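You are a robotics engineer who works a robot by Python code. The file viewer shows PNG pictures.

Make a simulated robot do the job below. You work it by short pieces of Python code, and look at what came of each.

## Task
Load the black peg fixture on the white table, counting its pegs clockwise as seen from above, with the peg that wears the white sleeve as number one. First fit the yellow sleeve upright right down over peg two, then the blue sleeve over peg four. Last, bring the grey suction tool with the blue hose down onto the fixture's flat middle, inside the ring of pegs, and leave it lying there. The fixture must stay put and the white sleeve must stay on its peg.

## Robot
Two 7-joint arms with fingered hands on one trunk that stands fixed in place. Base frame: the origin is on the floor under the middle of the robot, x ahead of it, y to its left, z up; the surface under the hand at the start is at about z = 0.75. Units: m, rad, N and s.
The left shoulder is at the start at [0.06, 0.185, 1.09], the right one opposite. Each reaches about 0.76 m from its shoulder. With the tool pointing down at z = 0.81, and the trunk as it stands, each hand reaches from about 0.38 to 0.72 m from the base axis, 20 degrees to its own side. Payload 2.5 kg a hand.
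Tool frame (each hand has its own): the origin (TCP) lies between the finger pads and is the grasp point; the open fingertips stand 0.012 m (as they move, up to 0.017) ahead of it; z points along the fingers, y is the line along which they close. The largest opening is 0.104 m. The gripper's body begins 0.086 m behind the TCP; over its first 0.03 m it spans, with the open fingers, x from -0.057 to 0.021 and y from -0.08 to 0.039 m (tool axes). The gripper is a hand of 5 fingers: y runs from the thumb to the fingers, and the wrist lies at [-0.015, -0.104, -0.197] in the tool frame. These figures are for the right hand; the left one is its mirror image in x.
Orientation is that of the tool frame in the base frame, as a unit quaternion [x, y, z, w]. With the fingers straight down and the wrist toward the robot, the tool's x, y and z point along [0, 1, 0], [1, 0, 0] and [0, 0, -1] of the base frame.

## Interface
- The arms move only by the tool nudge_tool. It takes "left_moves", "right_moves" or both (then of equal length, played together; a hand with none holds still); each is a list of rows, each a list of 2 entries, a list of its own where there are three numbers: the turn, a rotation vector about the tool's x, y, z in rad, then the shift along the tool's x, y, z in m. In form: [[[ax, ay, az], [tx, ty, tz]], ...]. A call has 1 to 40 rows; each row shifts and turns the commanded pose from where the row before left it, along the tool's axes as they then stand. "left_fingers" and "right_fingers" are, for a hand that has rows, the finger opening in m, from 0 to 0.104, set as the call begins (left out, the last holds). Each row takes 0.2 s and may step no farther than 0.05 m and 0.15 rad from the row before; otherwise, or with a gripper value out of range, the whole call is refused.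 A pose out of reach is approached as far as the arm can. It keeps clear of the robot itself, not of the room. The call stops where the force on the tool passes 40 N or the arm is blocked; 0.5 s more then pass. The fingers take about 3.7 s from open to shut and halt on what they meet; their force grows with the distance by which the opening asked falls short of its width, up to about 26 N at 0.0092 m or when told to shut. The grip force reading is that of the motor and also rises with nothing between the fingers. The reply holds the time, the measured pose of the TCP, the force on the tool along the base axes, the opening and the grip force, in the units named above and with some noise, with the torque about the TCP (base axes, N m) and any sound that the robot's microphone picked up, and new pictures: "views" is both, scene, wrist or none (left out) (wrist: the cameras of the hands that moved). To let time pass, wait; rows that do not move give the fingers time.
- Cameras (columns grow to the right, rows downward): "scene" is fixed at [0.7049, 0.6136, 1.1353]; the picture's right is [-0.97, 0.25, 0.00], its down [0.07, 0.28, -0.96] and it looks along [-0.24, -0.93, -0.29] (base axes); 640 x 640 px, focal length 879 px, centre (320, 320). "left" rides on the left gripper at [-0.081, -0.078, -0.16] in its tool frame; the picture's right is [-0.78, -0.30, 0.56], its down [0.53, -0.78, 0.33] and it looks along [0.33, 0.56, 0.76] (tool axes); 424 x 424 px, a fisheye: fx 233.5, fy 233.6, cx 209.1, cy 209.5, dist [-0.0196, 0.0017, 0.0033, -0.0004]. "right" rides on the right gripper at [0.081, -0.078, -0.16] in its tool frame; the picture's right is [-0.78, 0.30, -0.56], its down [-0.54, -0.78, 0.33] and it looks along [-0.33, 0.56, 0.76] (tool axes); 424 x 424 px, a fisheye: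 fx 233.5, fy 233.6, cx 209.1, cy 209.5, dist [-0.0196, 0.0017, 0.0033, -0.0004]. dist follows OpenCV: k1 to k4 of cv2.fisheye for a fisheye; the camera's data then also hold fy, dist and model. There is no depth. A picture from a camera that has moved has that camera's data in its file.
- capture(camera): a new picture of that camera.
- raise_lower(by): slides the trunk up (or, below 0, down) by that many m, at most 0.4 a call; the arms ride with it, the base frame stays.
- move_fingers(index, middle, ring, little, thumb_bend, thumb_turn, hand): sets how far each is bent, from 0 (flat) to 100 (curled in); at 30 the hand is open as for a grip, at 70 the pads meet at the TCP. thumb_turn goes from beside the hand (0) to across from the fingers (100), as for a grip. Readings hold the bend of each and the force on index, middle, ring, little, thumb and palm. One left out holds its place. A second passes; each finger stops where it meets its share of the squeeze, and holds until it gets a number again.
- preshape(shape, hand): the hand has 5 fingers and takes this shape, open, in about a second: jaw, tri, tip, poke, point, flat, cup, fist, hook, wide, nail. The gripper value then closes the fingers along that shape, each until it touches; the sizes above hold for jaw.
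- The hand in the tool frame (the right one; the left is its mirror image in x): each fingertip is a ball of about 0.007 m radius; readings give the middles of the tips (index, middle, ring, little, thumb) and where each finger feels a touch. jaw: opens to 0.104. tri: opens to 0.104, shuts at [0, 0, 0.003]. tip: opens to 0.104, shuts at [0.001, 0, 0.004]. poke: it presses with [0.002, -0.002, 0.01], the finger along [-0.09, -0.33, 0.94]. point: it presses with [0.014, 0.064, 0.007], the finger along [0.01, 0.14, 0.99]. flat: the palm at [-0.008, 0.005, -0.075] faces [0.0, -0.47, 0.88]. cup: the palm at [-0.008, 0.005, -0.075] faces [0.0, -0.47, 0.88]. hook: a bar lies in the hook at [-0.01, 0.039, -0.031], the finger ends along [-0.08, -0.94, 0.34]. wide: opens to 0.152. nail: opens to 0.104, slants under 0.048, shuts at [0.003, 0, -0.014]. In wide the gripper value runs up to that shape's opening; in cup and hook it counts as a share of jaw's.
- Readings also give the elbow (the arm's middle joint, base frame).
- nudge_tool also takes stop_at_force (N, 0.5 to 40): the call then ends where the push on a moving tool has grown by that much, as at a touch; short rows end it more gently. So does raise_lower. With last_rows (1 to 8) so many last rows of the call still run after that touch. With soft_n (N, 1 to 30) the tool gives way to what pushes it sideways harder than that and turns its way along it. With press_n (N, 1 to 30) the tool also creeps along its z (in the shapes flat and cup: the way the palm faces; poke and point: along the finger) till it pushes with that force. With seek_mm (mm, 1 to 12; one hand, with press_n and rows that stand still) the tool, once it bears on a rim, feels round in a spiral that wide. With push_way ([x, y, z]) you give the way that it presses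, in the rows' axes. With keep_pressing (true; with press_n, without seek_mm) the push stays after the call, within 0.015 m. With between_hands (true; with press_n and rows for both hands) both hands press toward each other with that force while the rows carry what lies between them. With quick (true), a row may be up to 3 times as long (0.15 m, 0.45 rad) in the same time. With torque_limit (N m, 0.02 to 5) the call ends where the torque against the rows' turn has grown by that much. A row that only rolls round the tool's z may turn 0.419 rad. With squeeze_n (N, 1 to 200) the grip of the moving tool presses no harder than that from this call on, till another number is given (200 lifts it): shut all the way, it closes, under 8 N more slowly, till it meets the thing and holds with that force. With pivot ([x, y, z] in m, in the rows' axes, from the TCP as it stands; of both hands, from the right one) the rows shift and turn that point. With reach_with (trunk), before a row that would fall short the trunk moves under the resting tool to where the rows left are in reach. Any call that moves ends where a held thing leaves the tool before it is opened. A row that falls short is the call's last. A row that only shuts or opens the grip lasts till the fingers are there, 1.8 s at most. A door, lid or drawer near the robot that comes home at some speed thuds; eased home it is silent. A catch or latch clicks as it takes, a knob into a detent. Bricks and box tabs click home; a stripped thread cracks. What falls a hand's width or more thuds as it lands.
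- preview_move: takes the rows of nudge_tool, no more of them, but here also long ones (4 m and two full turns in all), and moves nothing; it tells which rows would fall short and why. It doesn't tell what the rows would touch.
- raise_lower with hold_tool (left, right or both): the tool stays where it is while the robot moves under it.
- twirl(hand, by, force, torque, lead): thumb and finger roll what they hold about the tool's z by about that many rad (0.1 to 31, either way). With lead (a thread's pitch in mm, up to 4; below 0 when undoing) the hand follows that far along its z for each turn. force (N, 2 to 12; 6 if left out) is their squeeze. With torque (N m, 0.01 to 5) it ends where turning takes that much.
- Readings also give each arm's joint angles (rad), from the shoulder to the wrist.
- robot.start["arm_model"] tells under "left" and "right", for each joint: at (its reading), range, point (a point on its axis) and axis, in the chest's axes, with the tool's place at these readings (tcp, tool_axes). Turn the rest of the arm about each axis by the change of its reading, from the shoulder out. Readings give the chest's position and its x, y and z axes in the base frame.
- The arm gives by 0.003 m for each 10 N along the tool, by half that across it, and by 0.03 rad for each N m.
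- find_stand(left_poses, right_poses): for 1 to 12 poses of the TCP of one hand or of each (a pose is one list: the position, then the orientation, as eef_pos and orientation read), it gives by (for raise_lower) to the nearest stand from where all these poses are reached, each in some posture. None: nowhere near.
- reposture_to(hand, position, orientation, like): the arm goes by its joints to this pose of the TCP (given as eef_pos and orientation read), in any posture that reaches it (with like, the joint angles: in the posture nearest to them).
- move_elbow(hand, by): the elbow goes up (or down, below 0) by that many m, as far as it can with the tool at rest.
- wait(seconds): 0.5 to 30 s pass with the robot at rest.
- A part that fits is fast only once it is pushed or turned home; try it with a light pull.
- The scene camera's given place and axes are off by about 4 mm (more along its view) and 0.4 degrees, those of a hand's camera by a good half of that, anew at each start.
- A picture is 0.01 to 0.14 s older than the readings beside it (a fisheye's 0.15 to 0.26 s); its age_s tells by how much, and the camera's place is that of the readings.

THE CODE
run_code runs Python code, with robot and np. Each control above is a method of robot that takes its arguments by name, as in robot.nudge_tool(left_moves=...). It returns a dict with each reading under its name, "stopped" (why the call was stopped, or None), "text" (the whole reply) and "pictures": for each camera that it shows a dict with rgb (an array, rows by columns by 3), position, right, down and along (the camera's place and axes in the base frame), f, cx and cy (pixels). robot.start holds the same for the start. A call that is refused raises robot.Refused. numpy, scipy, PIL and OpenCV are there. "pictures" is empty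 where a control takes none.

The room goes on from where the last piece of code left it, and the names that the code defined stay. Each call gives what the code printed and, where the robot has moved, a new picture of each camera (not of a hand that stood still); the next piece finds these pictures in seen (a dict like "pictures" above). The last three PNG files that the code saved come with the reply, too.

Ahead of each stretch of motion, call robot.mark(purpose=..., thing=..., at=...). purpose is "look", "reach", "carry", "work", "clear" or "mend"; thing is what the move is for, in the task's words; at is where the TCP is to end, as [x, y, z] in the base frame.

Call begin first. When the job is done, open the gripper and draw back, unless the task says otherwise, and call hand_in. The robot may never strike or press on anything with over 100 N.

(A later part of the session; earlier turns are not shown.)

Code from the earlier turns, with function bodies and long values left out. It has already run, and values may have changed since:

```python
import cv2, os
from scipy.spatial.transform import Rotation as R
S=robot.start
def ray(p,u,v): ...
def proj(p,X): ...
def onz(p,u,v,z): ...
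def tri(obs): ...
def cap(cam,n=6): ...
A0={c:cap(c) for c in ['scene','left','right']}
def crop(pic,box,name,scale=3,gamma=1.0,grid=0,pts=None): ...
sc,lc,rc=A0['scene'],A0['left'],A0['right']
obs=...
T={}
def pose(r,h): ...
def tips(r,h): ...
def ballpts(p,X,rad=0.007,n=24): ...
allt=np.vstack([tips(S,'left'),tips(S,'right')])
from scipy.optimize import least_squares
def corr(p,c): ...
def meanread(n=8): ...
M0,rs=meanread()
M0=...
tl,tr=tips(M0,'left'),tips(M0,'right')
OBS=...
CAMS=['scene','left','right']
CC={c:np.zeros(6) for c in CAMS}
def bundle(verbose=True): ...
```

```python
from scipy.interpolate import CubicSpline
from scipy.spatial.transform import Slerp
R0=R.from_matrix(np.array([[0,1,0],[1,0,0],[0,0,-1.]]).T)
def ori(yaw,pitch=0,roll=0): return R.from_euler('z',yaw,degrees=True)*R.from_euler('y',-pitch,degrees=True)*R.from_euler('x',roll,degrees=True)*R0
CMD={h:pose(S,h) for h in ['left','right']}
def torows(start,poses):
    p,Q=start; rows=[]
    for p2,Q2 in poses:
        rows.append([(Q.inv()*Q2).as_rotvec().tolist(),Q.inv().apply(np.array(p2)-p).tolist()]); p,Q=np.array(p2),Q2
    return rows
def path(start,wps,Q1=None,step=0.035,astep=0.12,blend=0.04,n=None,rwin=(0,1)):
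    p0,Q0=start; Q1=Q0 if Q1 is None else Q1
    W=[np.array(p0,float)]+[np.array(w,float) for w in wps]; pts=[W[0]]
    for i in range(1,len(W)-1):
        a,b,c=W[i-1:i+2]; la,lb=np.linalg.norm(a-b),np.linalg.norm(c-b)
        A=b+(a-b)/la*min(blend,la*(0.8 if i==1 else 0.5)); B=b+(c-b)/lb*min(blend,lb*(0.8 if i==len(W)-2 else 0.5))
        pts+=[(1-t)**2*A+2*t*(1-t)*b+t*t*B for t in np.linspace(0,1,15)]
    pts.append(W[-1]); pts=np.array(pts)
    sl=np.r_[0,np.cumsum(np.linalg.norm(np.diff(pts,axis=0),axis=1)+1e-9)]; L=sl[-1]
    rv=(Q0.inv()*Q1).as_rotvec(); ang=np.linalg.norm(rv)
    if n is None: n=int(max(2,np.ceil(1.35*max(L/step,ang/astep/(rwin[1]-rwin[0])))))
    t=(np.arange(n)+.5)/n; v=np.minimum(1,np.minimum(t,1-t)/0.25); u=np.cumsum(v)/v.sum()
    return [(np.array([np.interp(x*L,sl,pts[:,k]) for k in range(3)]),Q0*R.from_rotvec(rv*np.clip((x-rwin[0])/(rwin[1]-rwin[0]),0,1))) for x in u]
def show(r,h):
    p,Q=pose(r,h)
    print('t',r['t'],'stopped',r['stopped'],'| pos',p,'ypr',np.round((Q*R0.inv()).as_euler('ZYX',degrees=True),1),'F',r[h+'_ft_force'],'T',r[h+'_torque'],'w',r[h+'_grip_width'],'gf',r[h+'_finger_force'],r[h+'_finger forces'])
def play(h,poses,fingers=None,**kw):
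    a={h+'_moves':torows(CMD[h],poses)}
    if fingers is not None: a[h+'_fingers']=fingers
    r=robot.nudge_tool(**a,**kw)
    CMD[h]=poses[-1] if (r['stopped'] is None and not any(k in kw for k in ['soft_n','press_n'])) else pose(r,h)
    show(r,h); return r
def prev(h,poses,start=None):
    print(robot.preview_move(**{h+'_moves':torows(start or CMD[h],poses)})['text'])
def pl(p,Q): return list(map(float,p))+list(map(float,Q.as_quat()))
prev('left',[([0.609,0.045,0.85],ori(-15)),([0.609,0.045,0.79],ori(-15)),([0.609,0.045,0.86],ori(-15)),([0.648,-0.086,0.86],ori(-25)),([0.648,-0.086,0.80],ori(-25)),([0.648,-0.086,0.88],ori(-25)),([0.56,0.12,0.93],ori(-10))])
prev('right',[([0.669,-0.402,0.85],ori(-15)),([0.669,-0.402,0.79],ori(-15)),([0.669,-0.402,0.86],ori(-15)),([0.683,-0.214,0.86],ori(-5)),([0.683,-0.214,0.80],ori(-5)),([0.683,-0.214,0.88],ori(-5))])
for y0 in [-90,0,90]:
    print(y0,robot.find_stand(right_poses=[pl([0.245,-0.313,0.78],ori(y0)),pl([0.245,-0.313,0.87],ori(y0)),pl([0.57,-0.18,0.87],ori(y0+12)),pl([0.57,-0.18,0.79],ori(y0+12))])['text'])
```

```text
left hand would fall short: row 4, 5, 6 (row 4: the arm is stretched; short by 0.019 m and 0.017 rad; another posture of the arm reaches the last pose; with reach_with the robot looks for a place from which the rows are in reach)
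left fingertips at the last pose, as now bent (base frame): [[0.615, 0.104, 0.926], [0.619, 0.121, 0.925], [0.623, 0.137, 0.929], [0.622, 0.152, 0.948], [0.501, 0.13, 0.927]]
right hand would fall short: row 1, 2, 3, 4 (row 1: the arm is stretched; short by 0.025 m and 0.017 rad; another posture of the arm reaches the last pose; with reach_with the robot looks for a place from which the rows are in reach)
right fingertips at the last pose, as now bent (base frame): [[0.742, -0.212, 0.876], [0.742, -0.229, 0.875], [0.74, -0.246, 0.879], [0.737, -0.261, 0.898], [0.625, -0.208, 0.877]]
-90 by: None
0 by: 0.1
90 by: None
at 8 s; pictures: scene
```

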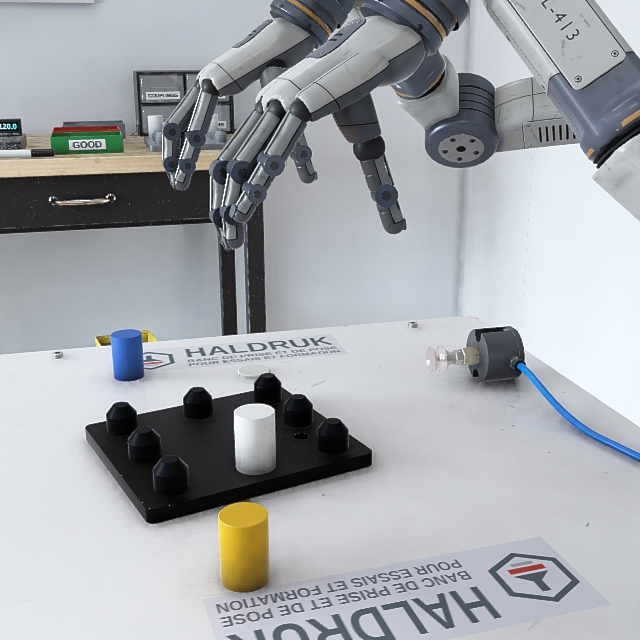

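```python
AM=S['arm_model']
def fk(h,q,cz=1.0905,allpts=False):
    m=AM[h]; Rm=np.eye(3); t=np.zeros(3); P=[]
    for i in range(7):
        a=np.array(m['axis'][i]); a=a/np.linalg.norm(a); pt=np.array(m['point'][i]); P.append(Rm@pt+t+[0,0,cz])
        Ri=cv2.Rodrigues(a*(q[i]-m['at'][i]))[0]
        t=t+Rm@(pt-Ri@pt); Rm=Rm@Ri
    p=Rm@np.array(m['tcp'])+t+[0,0,cz]; M=Rm@np.array(m['tool_axes']).T
    return (p,M,np.array(P)) if allpts else (p,M)
def ik(h,p,Q,q0=None,cz=1.0905,w=0.002):
    m=AM[h]; lo,hi=np.array(m['range']).T; q0=np.array(m['at'] if q0 is None else q0); Qm=Q.as_matrix()
    def res(q):
        a,M=fk(h,q,cz); return np.r_[(a-p)*5,R.from_matrix(M@Qm.T).as_rotvec(),w*(q-q0)]
    s=least_squares(res,np.clip(q0,lo+.021,hi-.021),bounds=(lo+.02,hi-.02),max_nfev=60)
    return s.x,np.linalg.norm(s.fun[:3])/5,np.linalg.norm(s.fun[3:6])
for h,xy,yaws in [('left',(0.648,-0.086),[-15,-25,-35,-45]),('right',(0.669,-0.402),[0,-10,-20,-30]),('right',(0.683,-0.214),[15,5,-5,-15]),('right',(0.609,0.049),[15,25,35]),('right',(0.649,-0.082),[10,20])]:
  for cz in [1.0905,1.03]:
    for z in [0.79,0.85]:
        out=[]
        for y in yaws:
            q,e,er=ik(h,np.array([*xy,z]),ori(y),cz=cz); out.append((y,round(q[3],2),round(q[5],2),round(e,4),round(er,3)))
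        print(h,xy,cz,z,[tuple(map(float,o)) for o in out])
```

```text
left (0.648, -0.086) 1.0905 0.79 [(-15.0, 0.15, -0.76, 0.0119, 0.049), (-25.0, 0.15, -0.74, 0.0126, 0.052), (-35.0, 0.15, -0.74, 0.0152, 0.064), (-45.0, 0.15, -0.76, 0.0195, 0.085)]
left (0.648, -0.086) 1.0905 0.85 [(-15.0, 0.15, -0.88, 0.0065, 0.03), (-25.0, 0.15, -0.87, 0.0072, 0.033), (-35.0, 0.15, -0.88, 0.0098, 0.046), (-45.0, 0.15, -0.88, 0.0141, 0.067)]
left (0.648, -0.086) 1.03 0.79 [(-15.0, 0.15, -0.89, 0.0065, 0.03), (-25.0, 0.15, -0.87, 0.0072, 0.033), (-35.0, 0.15, -0.88, 0.0098, 0.046), (-45.0, 0.15, -0.88, 0.014, 0.067)]
left (0.648, -0.086) 1.03 0.85 [(-15.0, 0.15, -1.0, 0.0054, 0.027), (-25.0, 0.15, -0.96, 0.006, 0.03), (-35.0, 0.15, -0.96, 0.0085, 0.042), (-45.0, 0.15, -0.98, 0.0126, 0.063)]
right (0.669, -0.402) 1.0905 0.79 [(0.0, 0.15, -0.76, 0.0187, 0.081), (-10.0, 0.15, -0.73, 0.0145, 0.061), (-20.0, 0.15, -0.73, 0.0119, 0.049), (-30.0, 0.15, -0.75, 0.0113, 0.047)]
right (0.669, -0.402) 1.0905 0.85 [(0.0, 0.15, -0.89, 0.0133, 0.063), (-10.0, 0.15, -0.86, 0.0091, 0.042), (-20.0, 0.15, -0.86, 0.0066, 0.031), (-30.0, 0.15, -0.89, 0.0061, 0.028)]
right (0.669, -0.402) 1.03 0.79 [(0.0, 0.15, -0.89, 0.0132, 0.063), (-10.0, 0.15, -0.87, 0.0091, 0.042), (-20.0, 0.15, -0.86, 0.0066, 0.03), (-30.0, 0.15, -0.89, 0.006, 0.028)]
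right (0.669, -0.402) 1.03 0.85 [(0.0, 0.15, -1.0, 0.0118, 0.06), (-10.0, 0.15, -0.98, 0.0078, 0.039), (-20.0, 0.15, -0.98, 0.0055, 0.027), (-30.0, 0.15, -1.0, 0.0049, 0.024)]
right (0.683, -0.214) 1.0905 0.79 [(15.0, 0.15, -0.8, 0.005, 0.023), (5.0, 0.15, -0.79, 0.0008, 0.004), (-5.0, 0.35, -0.86, 0.0, 0.0), (-15.0, 0.36, -0.9, 0.0, 0.0)]
right (0.683, -0.214) 1.0905 0.85 [(15.0, 0.16, -0.94, 0.0005, 0.002), (5.0, 0.47, -1.01, 0.0, 0.0), (-5.0, 0.56, -1.05, 0.0, 0.0), (-15.0, 0.56, -1.09, 0.0, 0.0)]
right (0.683, -0.214) 1.03 0.79 [(15.0, 0.16, -0.94, 0.0004, 0.002), (5.0, 0.47, -1.01, 0.0, 0.0), (-5.0, 0.56, -1.05, 0.0, 0.0), (-15.0, 0.56, -1.1, 0.0, 0.0)]
right (0.683, -0.214) 1.03 0.85 [(15.0, 0.25, -1.09, 0.0, 0.0), (5.0, 0.51, -1.14, 0.0, 0.0), (-5.0, 0.58, -1.18, 0.0, 0.0), (-15.0, 0.59, -1.22, 0.0, 0.0)]
right (0.609, 0.049) 1.0905 0.79 [(15.0, 0.82, -1.06, 0.0, 0.0), (25.0, 0.8, -1.02, 0.0, 0.0), (35.0, 0.73, -0.97, 0.0, 0.0)]
right (0.609, 0.049) 1.0905 0.85 [(15.0, 0.92, -1.2, 0.0, 0.0), (25.0, 0.9, -1.15, 0.0, 0.0), (35.0, 0.83, -1.11, 0.0, 0.0)]
right (0.609, 0.049) 1.03 0.79 [(15.0, 0.92, -1.21, 0.0, 0.0), (25.0, 0.9, -1.15, 0.0, 0.0), (35.0, 0.83, -1.11, 0.0, 0.0)]
right (0.609, 0.049) 1.03 0.85 [(15.0, 0.93, -1.33, 0.0, 0.0), (25.0, 0.91, -1.28, 0.0, 0.0), (35.0, 0.85, -1.25, 0.0, 0.0)]
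right (0.649, -0.082) 1.0905 0.79 [(10.0, 0.79, -1.01, 0.0, 0.0), (20.0, 0.73, -0.98, 0.0, 0.0)]
right (0.649, -0.082) 1.0905 0.85 [(10.0, 0.89, -1.17, 0.0, 0.0), (20.0, 0.84, -1.13, 0.0, 0.0)]
right (0.649, -0.082) 1.03 0.79 [(10.0, 0.89, -1.17, 0.0, 0.0), (20.0, 0.84, -1.13, 0.0, 0.0)]
right (0.649, -0.082) 1.03 0.85 [(10.0, 0.91, -1.29, 0.0, 0.0), (20.0, 0.85, -1.26, 0.0, 0.0)]
at 8 s; pictures: none, as the robot has not moved
```

```python
for h,xy,y in [('left',(0.648,-0.086),-20),('right',(0.669,-0.402),-22)]:
    for z in [0.785,0.80,0.85]:
        out=[]
        for pt in [8,10,12,14]:
            q,e,er=ik(h,np.array([*xy,z]),ori(y,pt)); out.append((pt,round(q[3],2),round(e,4)))
        print(h,z,[tuple(map(float,o)) for o in out])
scc=corr(sc,CC['scene'])
print('tool face',onz(scc,477,355.5,0.778),'cup',onz(scc,430,359,0.778),'rear',onz(scc,513,352,0.778))
for y0 in [-90,-70,0,70,90]:
  for pt in [0,20]:
    for rl in ([-20,0,20] if y0 else [0]):
        a=robot.find_stand(right_poses=[pl([0.24,-0.313,0.78],ori(y0,pt,rl)),pl([0.24,-0.313,0.85],ori(y0,pt,rl))])['text']
        b=robot.find_stand(right_poses=[pl([0.565,-0.18,0.87],ori(y0+10,pt,rl)),pl([0.565,-0.18,0.79],ori(y0+10,pt,rl))])['text']
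        print(y0,pt,rl,a,'|',b)
```

```text
left 0.785 [(8.0, 0.27, 0.0), (10.0, 0.45, 0.0), (12.0, 0.55, 0.0), (14.0, 0.62, 0.0)]
left 0.8 [(8.0, 0.4, 0.0), (10.0, 0.53, 0.0), (12.0, 0.61, 0.0), (14.0, 0.68, 0.0)]
left 0.85 [(8.0, 0.58, 0.0), (10.0, 0.67, 0.0), (12.0, 0.74, 0.0), (14.0, 0.81, 0.0)]
right 0.785 [(8.0, 0.3, 0.0), (10.0, 0.46, 0.0), (12.0, 0.56, 0.0), (14.0, 0.63, 0.0)]
right 0.8 [(8.0, 0.42, 0.0), (10.0, 0.54, 0.0), (12.0, 0.62, 0.0), (14.0, 0.69, 0.0)]
right 0.85 [(8.0, 0.59, 0.0), (10.0, 0.68, 0.0), (12.0, 0.75, 0.0), (14.0, 0.81, 0.0)]
tool face [ 0.2668 -0.2995  0.778 ] cup [ 0.3252 -0.3026  0.778 ] rear [ 0.2198 -0.2998  0.778 ]
-90 0 -20 by: 0.0 | by: None
-90 0 0 by: 0.1 | by: 0.0
-90 0 20 by: 0.2 | by: -0.1
-90 20 -20 by: 0.0 | by: None
-90 20 0 by: 0.1 | by: None
-90 20 20 by: 0.1 | by: -0.1
-70 0 -20 by: 0.0 | by: None
-70 0 0 by: 0.2 | by: 0.0
-70 0 20 by: 0.2 | by: 0.0
-70 20 -20 by: 0.0 | by: None
-70 20 0 by: 0.1 | by: -0.1
-70 20 20 by: 0.1 | by: 0.0
0 0 0 by: 0.1 | by: 0.0
0 20 0 by: 0.1 | by: 0.0
70 0 -20 by: 0.0 | by: -0.1
70 0 0 by: 0.0 | by: None
70 0 20 by: 0.0 | by: None
70 20 -20 by: 0.0 | by: -0.1
70 20 0 by: 0.0 | by: None
70 20 20 by: 0.0 | by: None
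90 0 -20 by: 0.0 | by: -0.1
90 0 0 by: 0.0 | by: None
90 0 20 by: 0.0 | by: None
90 20 -20 by: 0.0 | by: None
90 20 0 by: 0.0 | by: None
90 20 20 by: 0.0 | by: None
at 13 s; pictures: scene
```

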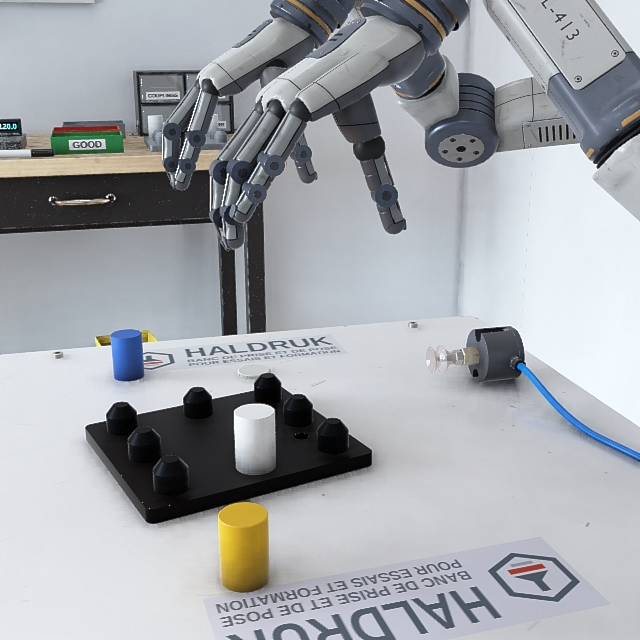

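```python
QL=ori(-20,9); QR=ori(-22,9)
GL=np.array([0.0015,0,0.006]); GR=GL*[-1,1,1]
pB=np.array([*T['B'][:2],0.850])-QR.apply(GR)
pY=np.array([*T['Y'][:2],0.840])-QL.apply(GL)
pathR=path(CMD['right'],[pB+[0,0,0.05],pB],QR,rwin=(0,.85))
pathL=path(CMD['left'],[pY+[0,0,0.05],pY],QL,rwin=(0,.85))
t1=robot.preview_move(right_moves=torows(CMD['right'],pathR))['text']; t2=robot.preview_move(left_moves=torows(CMD['left'],pathL))['text']
print(t1); print(t2)
print(pB+QR.apply(S['right_fingertips'])); print(pY+QL.apply(S['left_fingertips']))
if 'fall short' not in t1+t2:
    robot.mark(purpose='reach',thing='blue sleeve',at=pB.tolist())
    robot.preshape(shape='tri',hand='right')
    rR=play('right',pathR,0.064)
    robot.mark(purpose='reach',thing='yellow sleeve',at=pY.tolist())
    robot.preshape(shape='tri',hand='left')
    rL=play('left',pathL,0.064)
    print(rL['text'])
```

```text
every row is in reach
right fingertips at the last pose, as now bent (base frame): [[0.725, -0.417, 0.862], [0.72, -0.434, 0.861], [0.713, -0.449, 0.865], [0.703, -0.461, 0.883], [0.616, -0.38, 0.844]]
every row is in reach
left fingertips at the last pose, as now bent (base frame): [[0.659, 0.021, 0.851], [0.666, 0.036, 0.85], [0.672, 0.052, 0.854], [0.672, 0.068, 0.873], [0.552, 0.066, 0.834]]
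[[ 0.7243 -0.4183  0.8622]
 [ 0.7192 -0.4347  0.8606]
 [ 0.7112 -0.4497  0.8651]
 [ 0.7024 -0.4632  0.8839]
 [ 0.6147 -0.3802  0.8444]]
[[0.6597 0.0206 0.852 ]
 [0.6666 0.0369 0.8511]
 [0.6728 0.0523 0.8555]
 [0.6723 0.0681 0.8739]
 [0.5528 0.066  0.8346]]
t 18.8 stopped None | pos [ 0.6684 -0.4023  0.8558] ypr [-21.8  -8.9  -0.1] F [0.0, 0.8, -0.4] T [0.04, 0.03, -0.01] w 0.0631 gf 0.1 [0.0, 0.0, 0.1, 0.0, 0.0, 0.0]
t 21.7 stopped None | pos [0.6051 0.0452 0.8455] ypr [-19.9  -9.    0.1] F [0.0, -0.1, 0.9] T [0.0, 0.01, -0.01] w 0.0627 gf 0.1 [0.0, 0.0, 0.1, 0.1, 0.0, 0.0]
t: 21.7
left_eef_pos: [0.6051, 0.0452, 0.8455]
left_orientation: [0.816, 0.573, 0.046, 0.064]
left_ft_force: [0.0, -0.1, 0.9]
left_torque: [0.0, 0.01, -0.01]
left_grip_width: 0.0627
left_finger_force: 0.1
left_shape: tri
left_bend: [46.0, 46.0, 95.0, 96.0, 46.0, 99.0]
left_finger forces: [0.0, 0.0, 0.1, 0.1, 0.0, 0.0]
left_fingertips: [[-0.0093, 0.0396, 0.0038], [0.0093, 0.0379, 0.003], [0.0248, -0.0067, -0.0552], [0.036, -0.0079, -0.0611], [-0.0001, -0.04, 0.003]]
left_joint angles: [0.92, 0.269, -0.717, 1.367, 0.525, -1.175, 0.309]
left_elbow: [0.2775, 0.2433, 0.9419]
right_eef_pos: [0.6676, -0.4021, 0.8568]
right_orientation: [0.826, 0.559, 0.043, 0.066]
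right_ft_force: [0.3, 0.5, 0.0]
right_torque: [0.02, -0.04, 0.01]
right_grip_width: 0.0631
right_finger_force: 0.1
right_shape: tri
right_bend: [45.0, 46.0, 95.0, 96.0, 46.0, 99.0]
right_finger forces: [0.0, 0.1, 0.0, 0.0, 0.0, 0.0]
right_fingertips: [[0.009, 0.0394, 0.0041], [-0.0081, 0.0376, 0.0037], [-0.0247, -0.0072, -0.0553], [-0.0362, -0.0084, -0.062], [-0.0004, -0.0405, 0.0026]]
right_joint angles: [1.178, 0.574, -0.649, 0.667, 0.574, -0.925, 0.335]
right_elbow: [0.2799, -0.3206, 1.0161]
left joints allow a turn about the tool's z of: [1.047, -1.571]
trunk travel left (down, up): [-0.485, 0.455]
chest position: [-0.0002, -0.0006, 1.0908]
chest axes: [[1.0, 0.0, 0.0], [0.0, 1.0, 0.0], [0.0, 0.0, 1.0]]
at 22 s; pictures: scene, right, left
```

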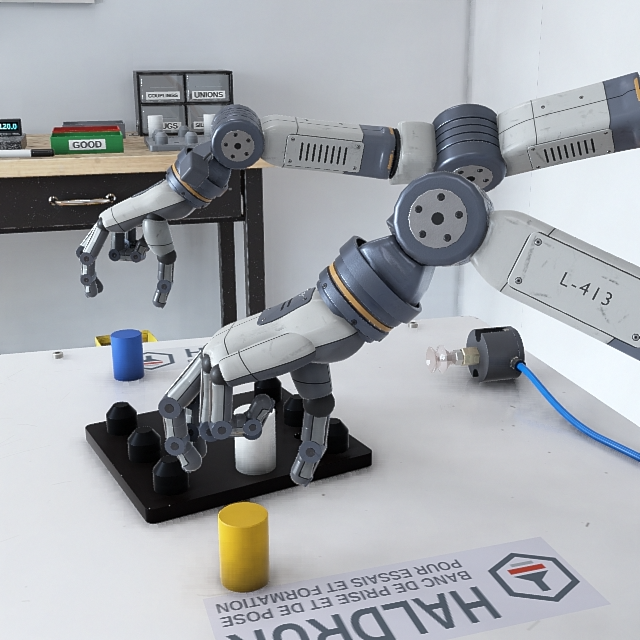

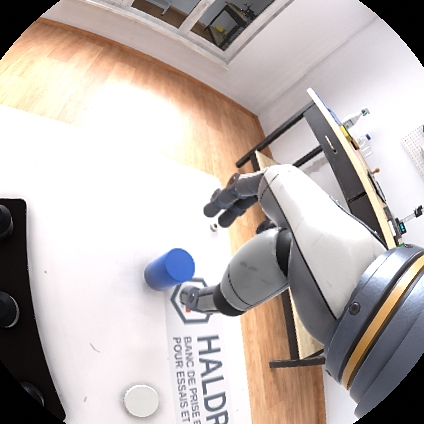

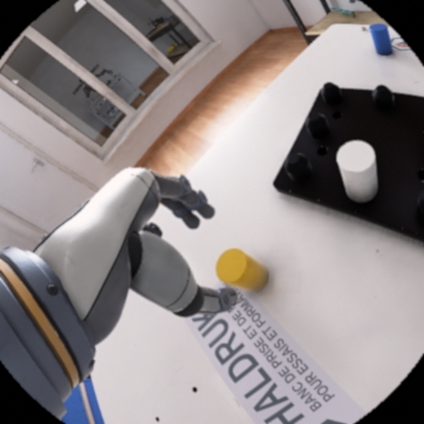

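```python
A1={c:cap(c,4) for c in CAMS}
def circ(X,r,n=36,Q=None):
    t=np.linspace(0,2*np.pi,n,endpoint=False); v=r*np.stack([np.cos(t),np.sin(t),0*t],1)
    return X+(v if Q is None else Q.apply(v))
def model():
    P=[]
    for k,X in T.items():
        if k[0]=='P': P+=[circ(X,0.0075,12),circ(X-[0,0,0.031],0.015,20)]
        elif k in 'WYB': P+=[circ(X,0.018,28),circ(X-[0,0,0.058],0.018,28)]
    return np.vstack(P)
def ov(A,c,box,name,scale,gamma=0.6,extra=None,mod=True):
    pts=([model()] if mod else [])+([extra] if extra is not None else [])
    crop(A[c],box,name,scale,gamma,10,pts=proj(corr(A[c],CC[c]),np.vstack(pts)) if pts else None)
ov(A1,'left',(265,15,424,215),'a.png',6,0.5)
ov(A1,'left',(160,170,290,320),'b.png',7)
ov(A1,'right',(125,180,255,330),'c.png',7)
```

```text
at 25 s; pictures: a.png, b.png, c.png
```

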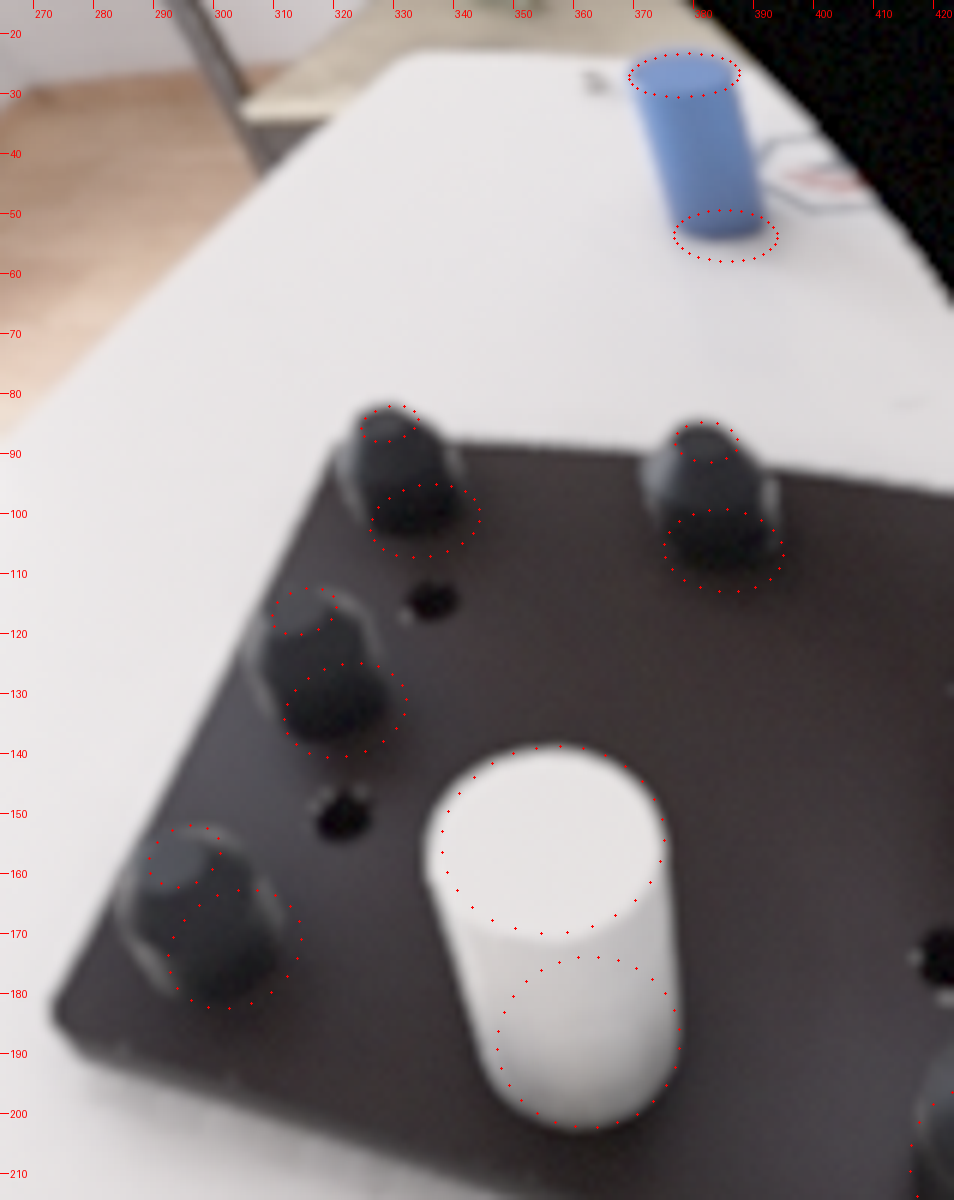

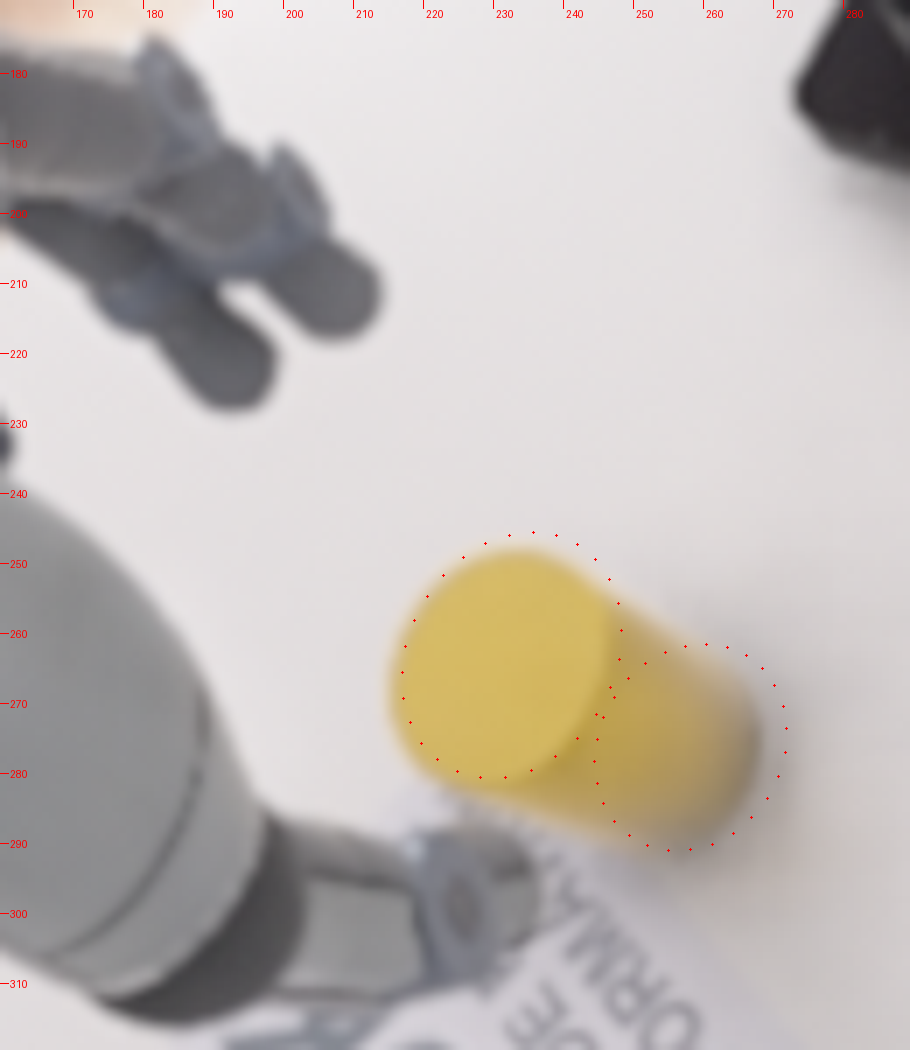

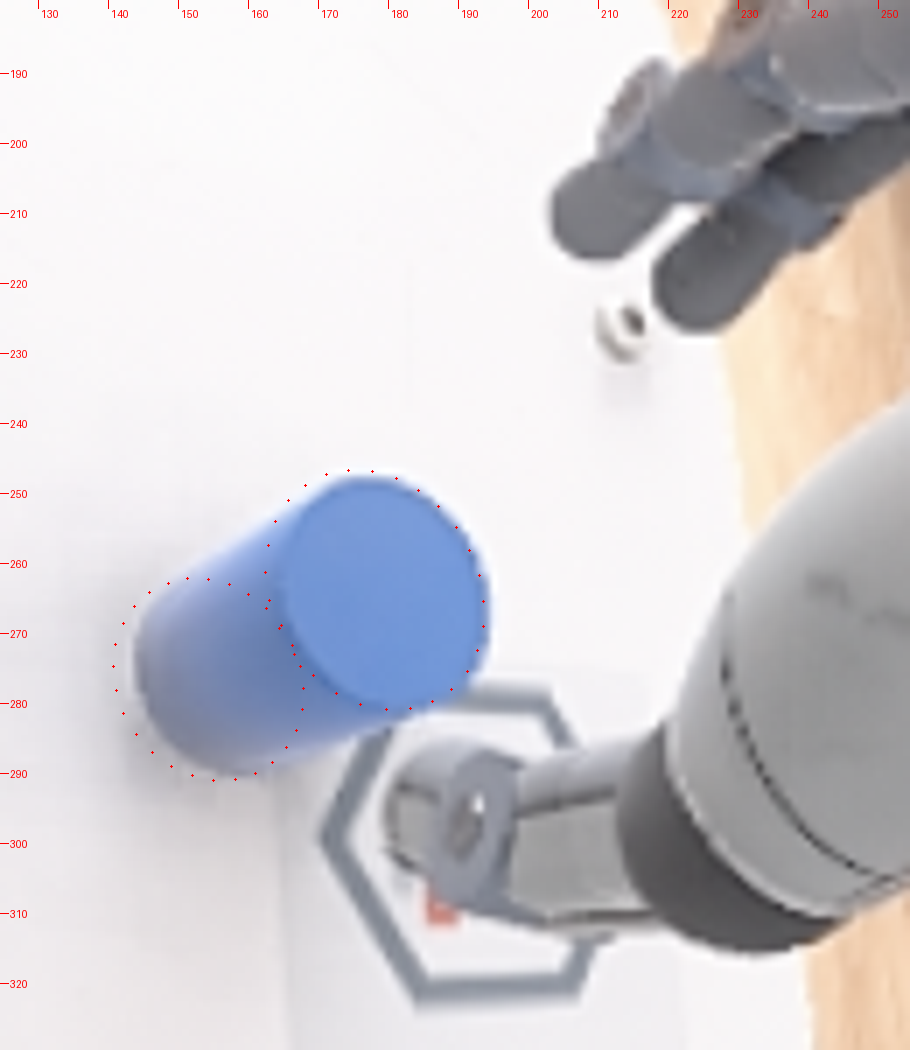

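```python
l1,r1=A1['left'],A1['right']
tl,tr=tips(rL,'left'),(tips(rL,'right')+tips(rR,'right'))/2
OBS+=[('left',l1,k,u,v,s) for k,u,v,s in [('Y',230.6,264.9,.5),('W',355.5,154.8,.6),('P2',293.7,157.8,.6),('P3',314.2,116.5,.6),('P4',328.5,85.2,.6),('P5',381.2,88.2,.6),('B',378,26.8,.6),(tl[0],207.1,211.4,1),(tl[1],192.5,221.5,1)]]
OBS+=[('right',r1,k,u,v,s) for k,u,v,s in [('B',179.4,264.5,.5),(tr[0],209.8,209.8,1),(tr[1],224.4,220.4,1)]]
s=bundle()
SH,SR=0.055,0.0175
def model():
    P=[]
    for k,X in T.items():
        if k[0]=='P': P+=[circ(X,0.0075,12),circ(X-[0,0,0.03],0.015,20)]
        elif k in 'WYB': P+=[circ(X,SR,28),circ(X-[0,0,SH],SR,28)]
    return np.vstack(P)
scc=corr(A1['scene'],CC['scene'])
crop(A1['scene'],(140,390,360,610),'a.png',5,0.6,10,pts=np.vstack([proj(scc,model())]+[ballpts(scc,X,0.0065) for X in tl]))
crop(A1['scene'],(60,240,220,440),'b.png',5,0.6,10,pts=np.vstack([proj(scc,model())]+[ballpts(scc,X,0.0065) for X in tr]))
print(CMD['left'][0],CMD['right'][0])
for h,off in [('left',[-0.081,-0.078,-0.16]),('right',[0.081,-0.078,-0.16])]:
    print(h,A1[h]['position']-CMD[h][1].apply(off),A0[h]['position']-R0.apply(off))
```

```text
cost 67.32957937286677 89 max 2.274850431064749
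scene [ 0.0038  0.0051  0.0081 -0.0016  0.0043  0.0034]
left [ 0.0025  0.0004 -0.0035  0.0021 -0.0047  0.0023]
right [-0.0014  0.0013 -0.0001 -0.0014  0.0013 -0.0003]
P2 [ 0.6495 -0.0833  0.7937] [0.0007 0.0006 0.0008]
P3 [ 0.6667 -0.1497  0.7938] [0.0007 0.0007 0.0008]
P4 [ 0.6837 -0.2159  0.7937] [0.0008 0.0009 0.0009]
P5 [ 0.6065 -0.2362  0.7938] [0.0007 0.0009 0.0009]
P6 [ 0.5292 -0.2568  0.7938] [0.0007 0.001  0.0009]
P7 [ 0.5118 -0.1903  0.7938] [0.0007 0.0008 0.0009]
P8 [ 0.4944 -0.1238  0.7938] [0.0007 0.0007 0.0009]
W [ 0.5723 -0.1035  0.8207] [0.0006 0.0006 0.0008]
Y [0.6095 0.0487 0.8067] [0.0007 0.0006 0.0008]
B [ 0.669  -0.4048  0.8066] [0.0007 0.001  0.0008]
[0.6079 0.0461 0.8459] [ 0.6683 -0.4025  0.8559]
left [0.6064 0.0452 0.8447] [0.5516 0.0278 1.0089]
right [ 0.6658 -0.4019  0.8563] [ 0.5608 -0.1855  1.0169]
at 25 s; pictures: a.png, b.png
```

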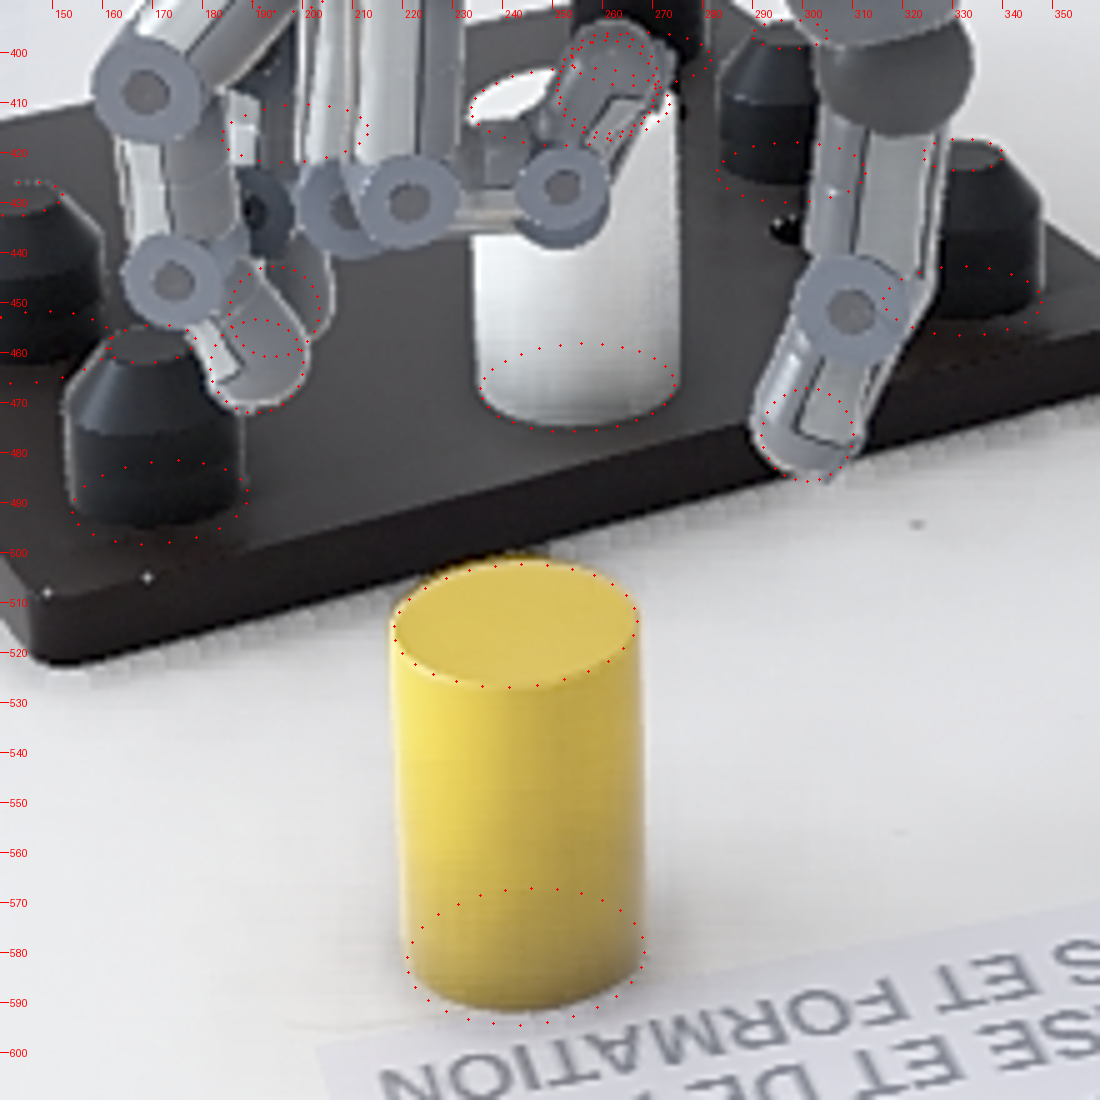

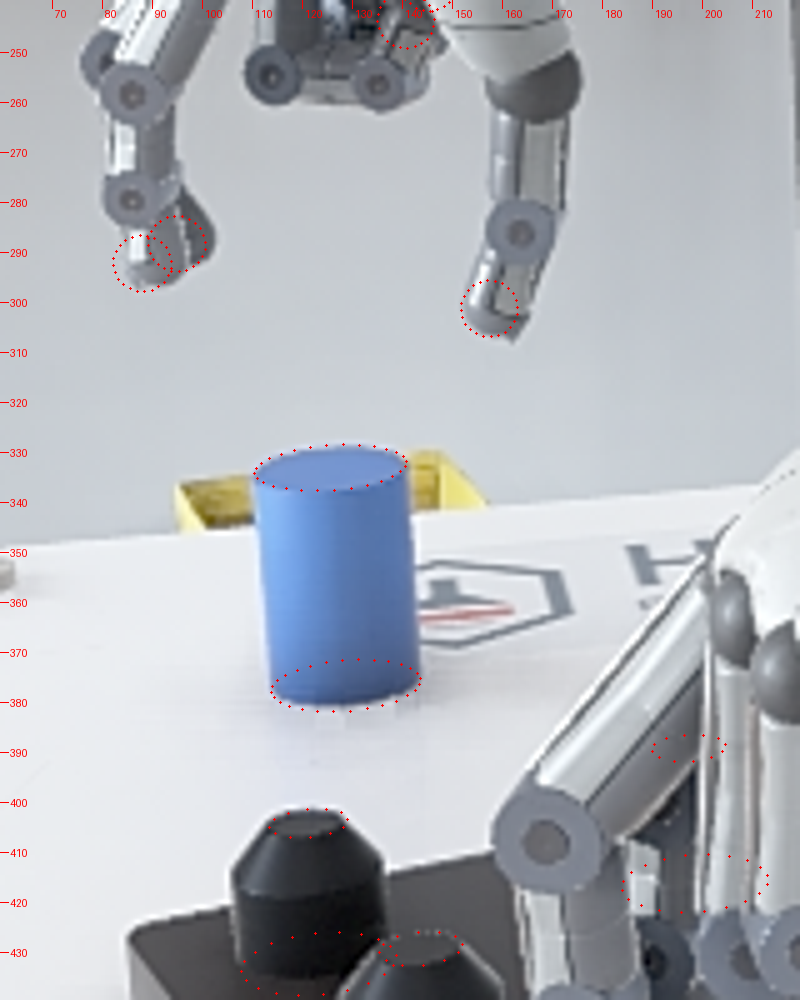

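```python
SH=0.053
G=np.array([0,0,0.0035])
CMD['left']=(np.array([0.6060,0.0452,0.8450]),QL)
gY=np.array([*T['Y'][:2],0.786])-QL.apply(G)
robot.mark(purpose='reach',thing='yellow sleeve',at=gY.tolist())
r=play('left',path(CMD['left'],[gY],QL,step=0.018),0.052)
r=play('left',[CMD['left']],0.0,squeeze_n=10)
print(r['text'])
```

```text
t 26.0 stopped None | pos [0.609  0.0483 0.7894] ypr [-19.9  -9.    0.1] F [-0.1, 0.3, 1.2] T [0.02, 0.01, -0.04] w 0.0512 gf 0.2 [0.0, 0.0, 0.1, 0.0, 0.0, 0.1]
t 27.8 stopped None | pos [0.6088 0.0489 0.7899] ypr [-19.9  -9.    0.1] F [-0.1, 0.1, -0.2] T [0.0, 0.0, 0.01] w 0.0283 gf 9.9 [5.0, 4.8, 0.0, 0.0, 9.6, 0.1]
t: 27.8
left_eef_pos: [0.6088, 0.0489, 0.7899]
left_orientation: [0.816, 0.573, 0.046, 0.064]
left_ft_force: [-0.1, 0.1, -0.2]
left_mean force: [-0.09, 0.15, 0.14]
left_torque: [0.0, 0.0, 0.01]
left_grip_width: 0.0283
left_finger_force: 9.9
left_shape: tri
left_bend: [59.0, 59.0, 98.0, 99.0, 58.0, 100.0]
left_finger forces: [5.0, 4.8, 0.0, 0.0, 9.6, 0.1]
left_fingertips: [[-0.0095, 0.021, 0.0038], [0.0086, 0.0208, 0.0042], [0.0252, -0.0079, -0.06], [0.0358, -0.0085, -0.066], [-0.0001, -0.0242, 0.0029]]
left_touch: [[-0.0069, 0.0157, 0.003], [0.0069, 0.0157, 0.0031], -, -, [0.0, -0.0194, 0.0039]]
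left_joint angles: [0.841, 0.258, -0.735, 1.265, 0.492, -1.019, 0.279]
left_elbow: [0.2663, 0.2417, 0.9245]
right_eef_pos: [0.6676, -0.4021, 0.8567]
right_orientation: [0.826, 0.559, 0.043, 0.066]
right_ft_force: [0.9, 0.1, -0.4]
right_mean force: [0.0, 0.01, -0.01]
right_torque: [0.01, -0.04, -0.01]
right_grip_width: 0.0631
right_finger_force: 0.1
right_shape: tri
right_bend: [45.0, 46.0, 95.0, 96.0, 46.0, 99.0]
right_finger forces: [0.0, 0.0, 0.0, 0.0, 0.1, 0.0]
right_fingertips: [[0.009, 0.0394, 0.0041], [-0.0081, 0.0376, 0.0037], [-0.0247, -0.0072, -0.0553], [-0.0362, -0.0084, -0.062], [-0.0004, -0.0405, 0.0026]]
right_joint angles: [1.178, 0.574, -0.649, 0.667, 0.574, -0.925, 0.335]
right_elbow: [0.2799, -0.3206, 1.0161]
left joints allow a turn about the tool's z of: [1.047, -1.571]
trunk travel left (down, up): [-0.485, 0.455]
chest position: [-0.0002, -0.0006, 1.0908]
chest axes: [[1.0, 0.0, 0.0], [0.0, 1.0, 0.0], [0.0, 0.0, 1.0]]
at 28 s; pictures: scene, left
```

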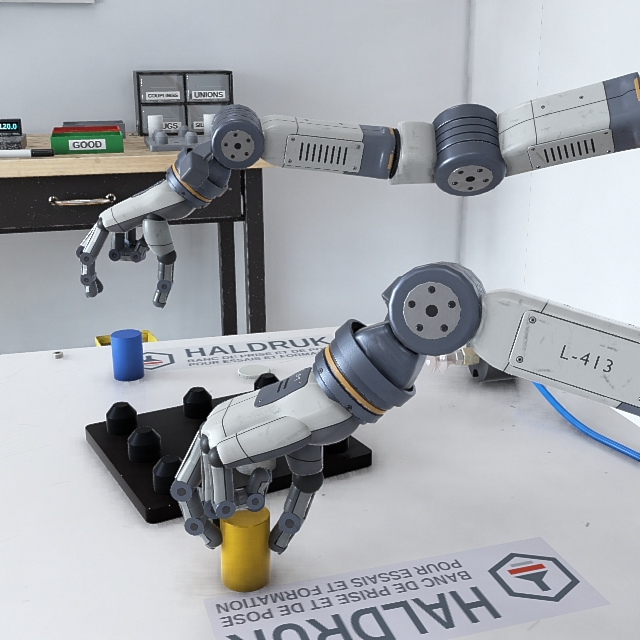

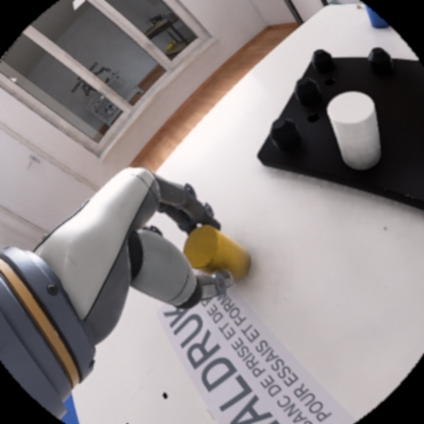

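```python
A2={c:cap(c,3) for c in ['scene','left']}
hY=gY+[*(T['P2']-T['Y'])[:2],0.050]
robot.mark(purpose='carry',thing='yellow sleeve',at=(hY-[0,0,0.036]).tolist())
pp=path(CMD['left'],[gY+[0,0,0.062],hY+[0,0,0.012],hY],QL,step=0.028,blend=0.035)
r=play('left',pp)
A3={c:cap(c,4) for c in ['scene','left']}
def camtcp(A,h): 
    p=A[h]; M=np.stack([p['right'],p['down'],p['along']],1); M0_=np.stack([A0[h][k] for k in ['right','down','along']],1)
    Q=R.from_matrix(M@M0_.T)*R0
    return p['position']-Q.apply([0.081 if h=='right' else -0.081,-0.078,-0.16]),Q
p2,Q2=camtcp(A2,'left'); p3,Q3=camtcp(A3,'left'); print(p2,p3,hY)
top=p3+(Q3*Q2.inv()).apply(T['Y']-p2); print(top)
ex=np.vstack([circ(top,SR),circ(top-[0,0,SH],SR)])
ov(A2,'scene',(180,480,310,610),'a.png',6)
ov(A3,'scene',(110,360,240,510),'b.png',7,extra=ex)
ov(A3,'left',(165,200,295,320),'c.png',7,extra=ex)
```

```text
t 32.8 stopped None | pos [ 0.6506 -0.0824  0.8394] ypr [-19.9  -9.    0.1] F [0.2, 0.1, -0.3] T [0.0, 0.03, 0.0] w 0.0288 gf 10.2 [5.0, 5.3, 0.0, 0.1, 10.2, 0.0]
[0.6088 0.049  0.7886] [ 0.6493 -0.0821  0.8394] [ 0.649  -0.0831  0.8395]
[ 0.65   -0.0824  0.8576]
at 33 s; pictures: scene, left, a.png, b.png, c.png
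```

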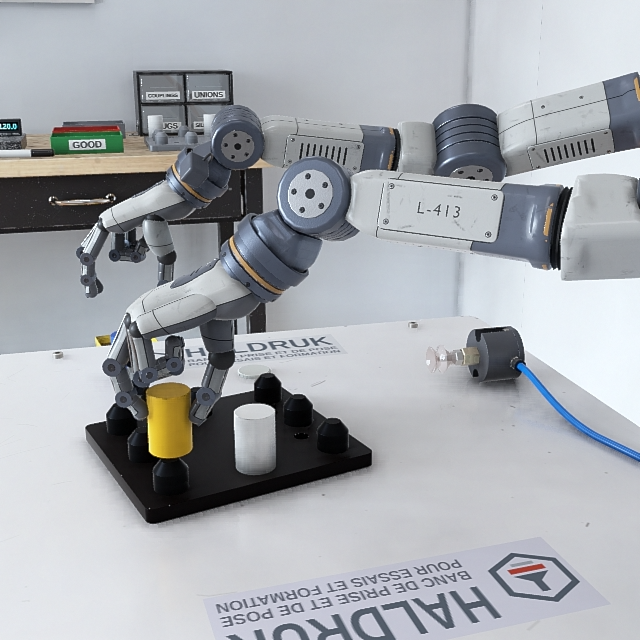

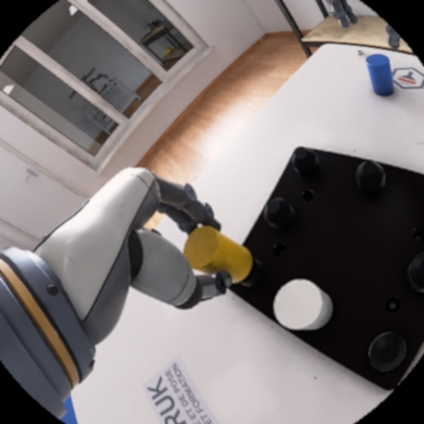

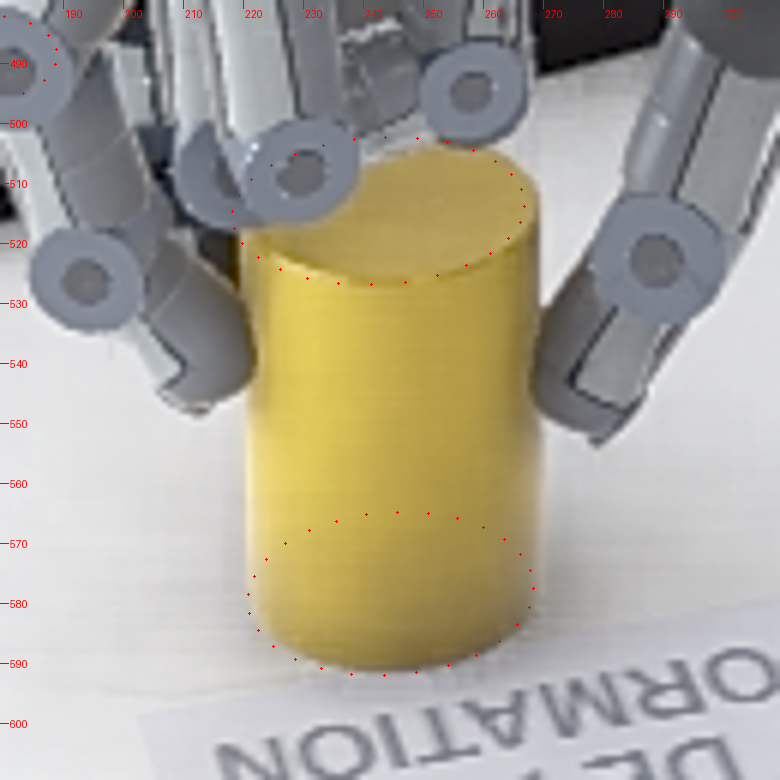

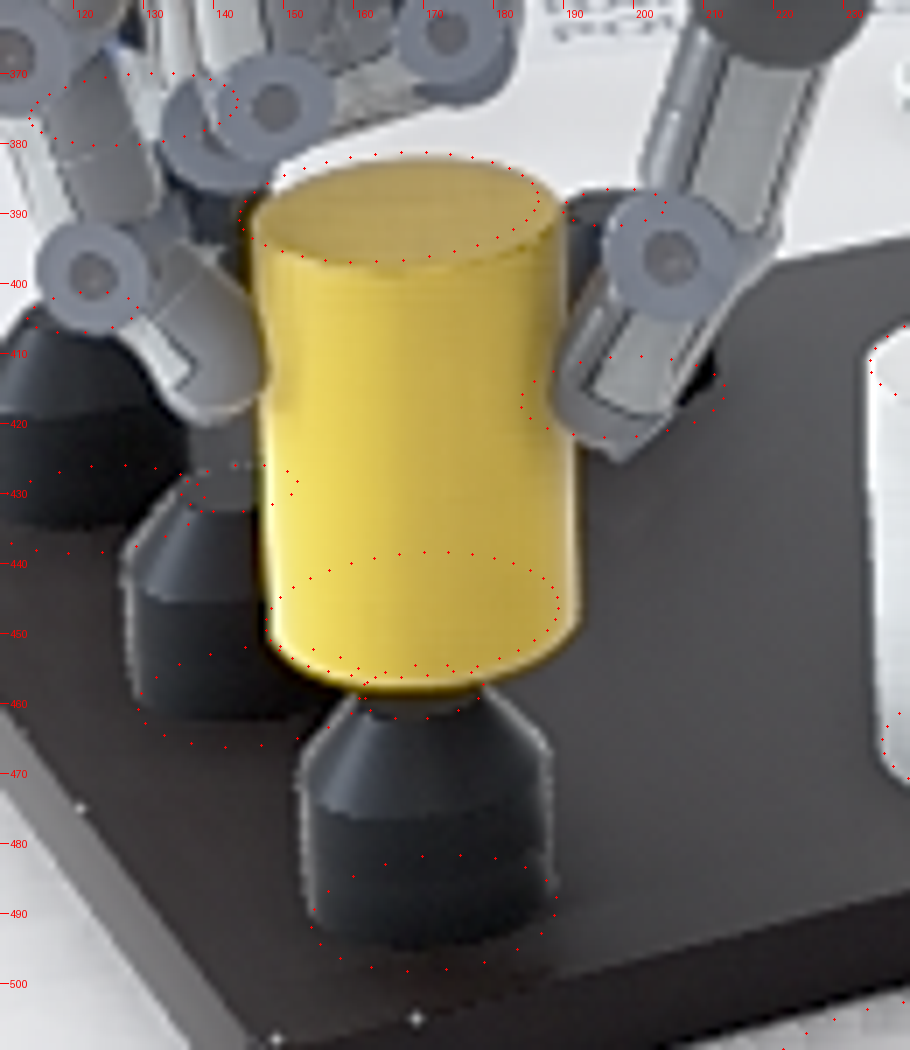

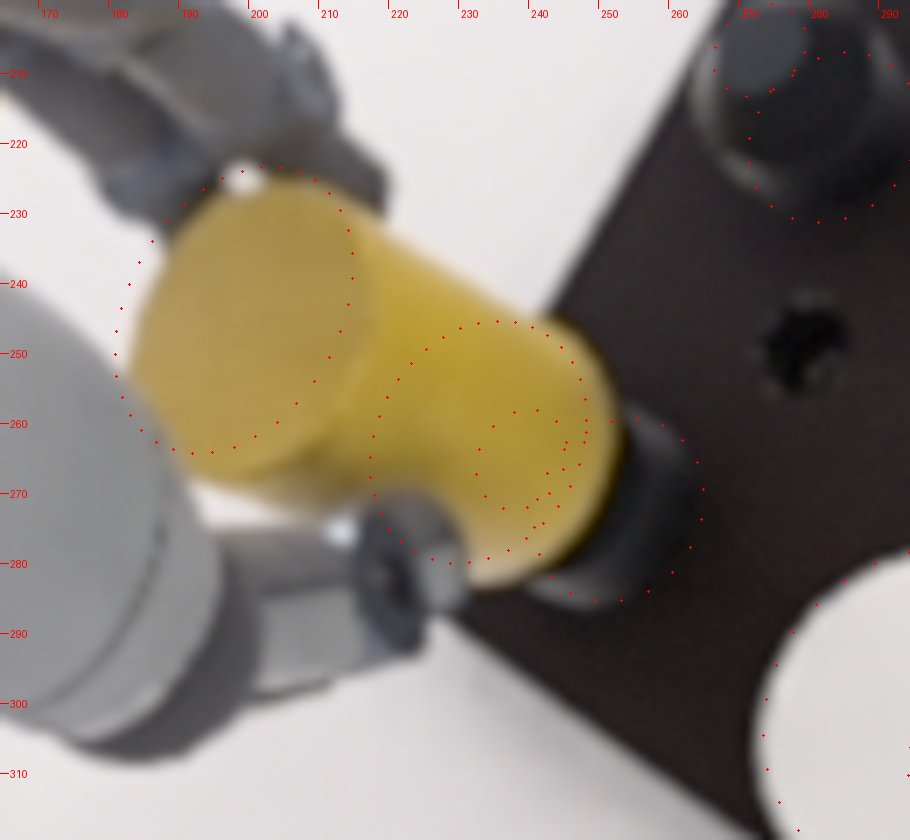

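```python
X,e=tri([(corr(A3['scene'],CC['scene']),167.5,389.6),(corr(A3['left'],CC['left']),200.5,246.6)]); print(X,e)
d=np.clip((T['P2']-X)[:2],-0.002,0.002); print(d)
end=hY+[*d,-0.0385]
robot.mark(purpose='carry',thing='yellow sleeve',at=end.tolist())
pp=[(hY+[*(d*min(1,z/0.008)),-z],QL) for z in [0.004,0.009,0.014,0.018,0.022,0.026,0.030,0.033,0.035,0.0365,0.0375,0.0385]]
r=play('left',pp,stop_at_force=4)
A4={c:cap(c,3) for c in ['scene','left']}
top=np.array([*T['P2'][:2],T['W'][2]]); ex=np.vstack([circ(top,0.018),circ(top-[0,0,SH],0.018)])
ov(A4,'scene',(110,390,290,530),'b.png',6,extra=ex,mod=False)
ov(A4,'left',(165,200,295,320),'c.png',7,extra=ex,mod=False)
```

```text
[ 0.6474 -0.0827  0.856 ] [array([0.8, 0.6]), array([-0.6, -1. ])]
[ 0.002  -0.0006]
t 36.0 stopped None | pos [ 0.6532 -0.0838  0.803 ] ypr [-19.9  -9.2   0.1] F [-0.1, -0.6, 3.4] T [0.01, -0.03, -0.01] w 0.0292 gf 9.8 [5.3, 5.9, 0.1, 0.0, 10.8, 0.1]
at 36 s; pictures: scene, left, b.png, c.png
```

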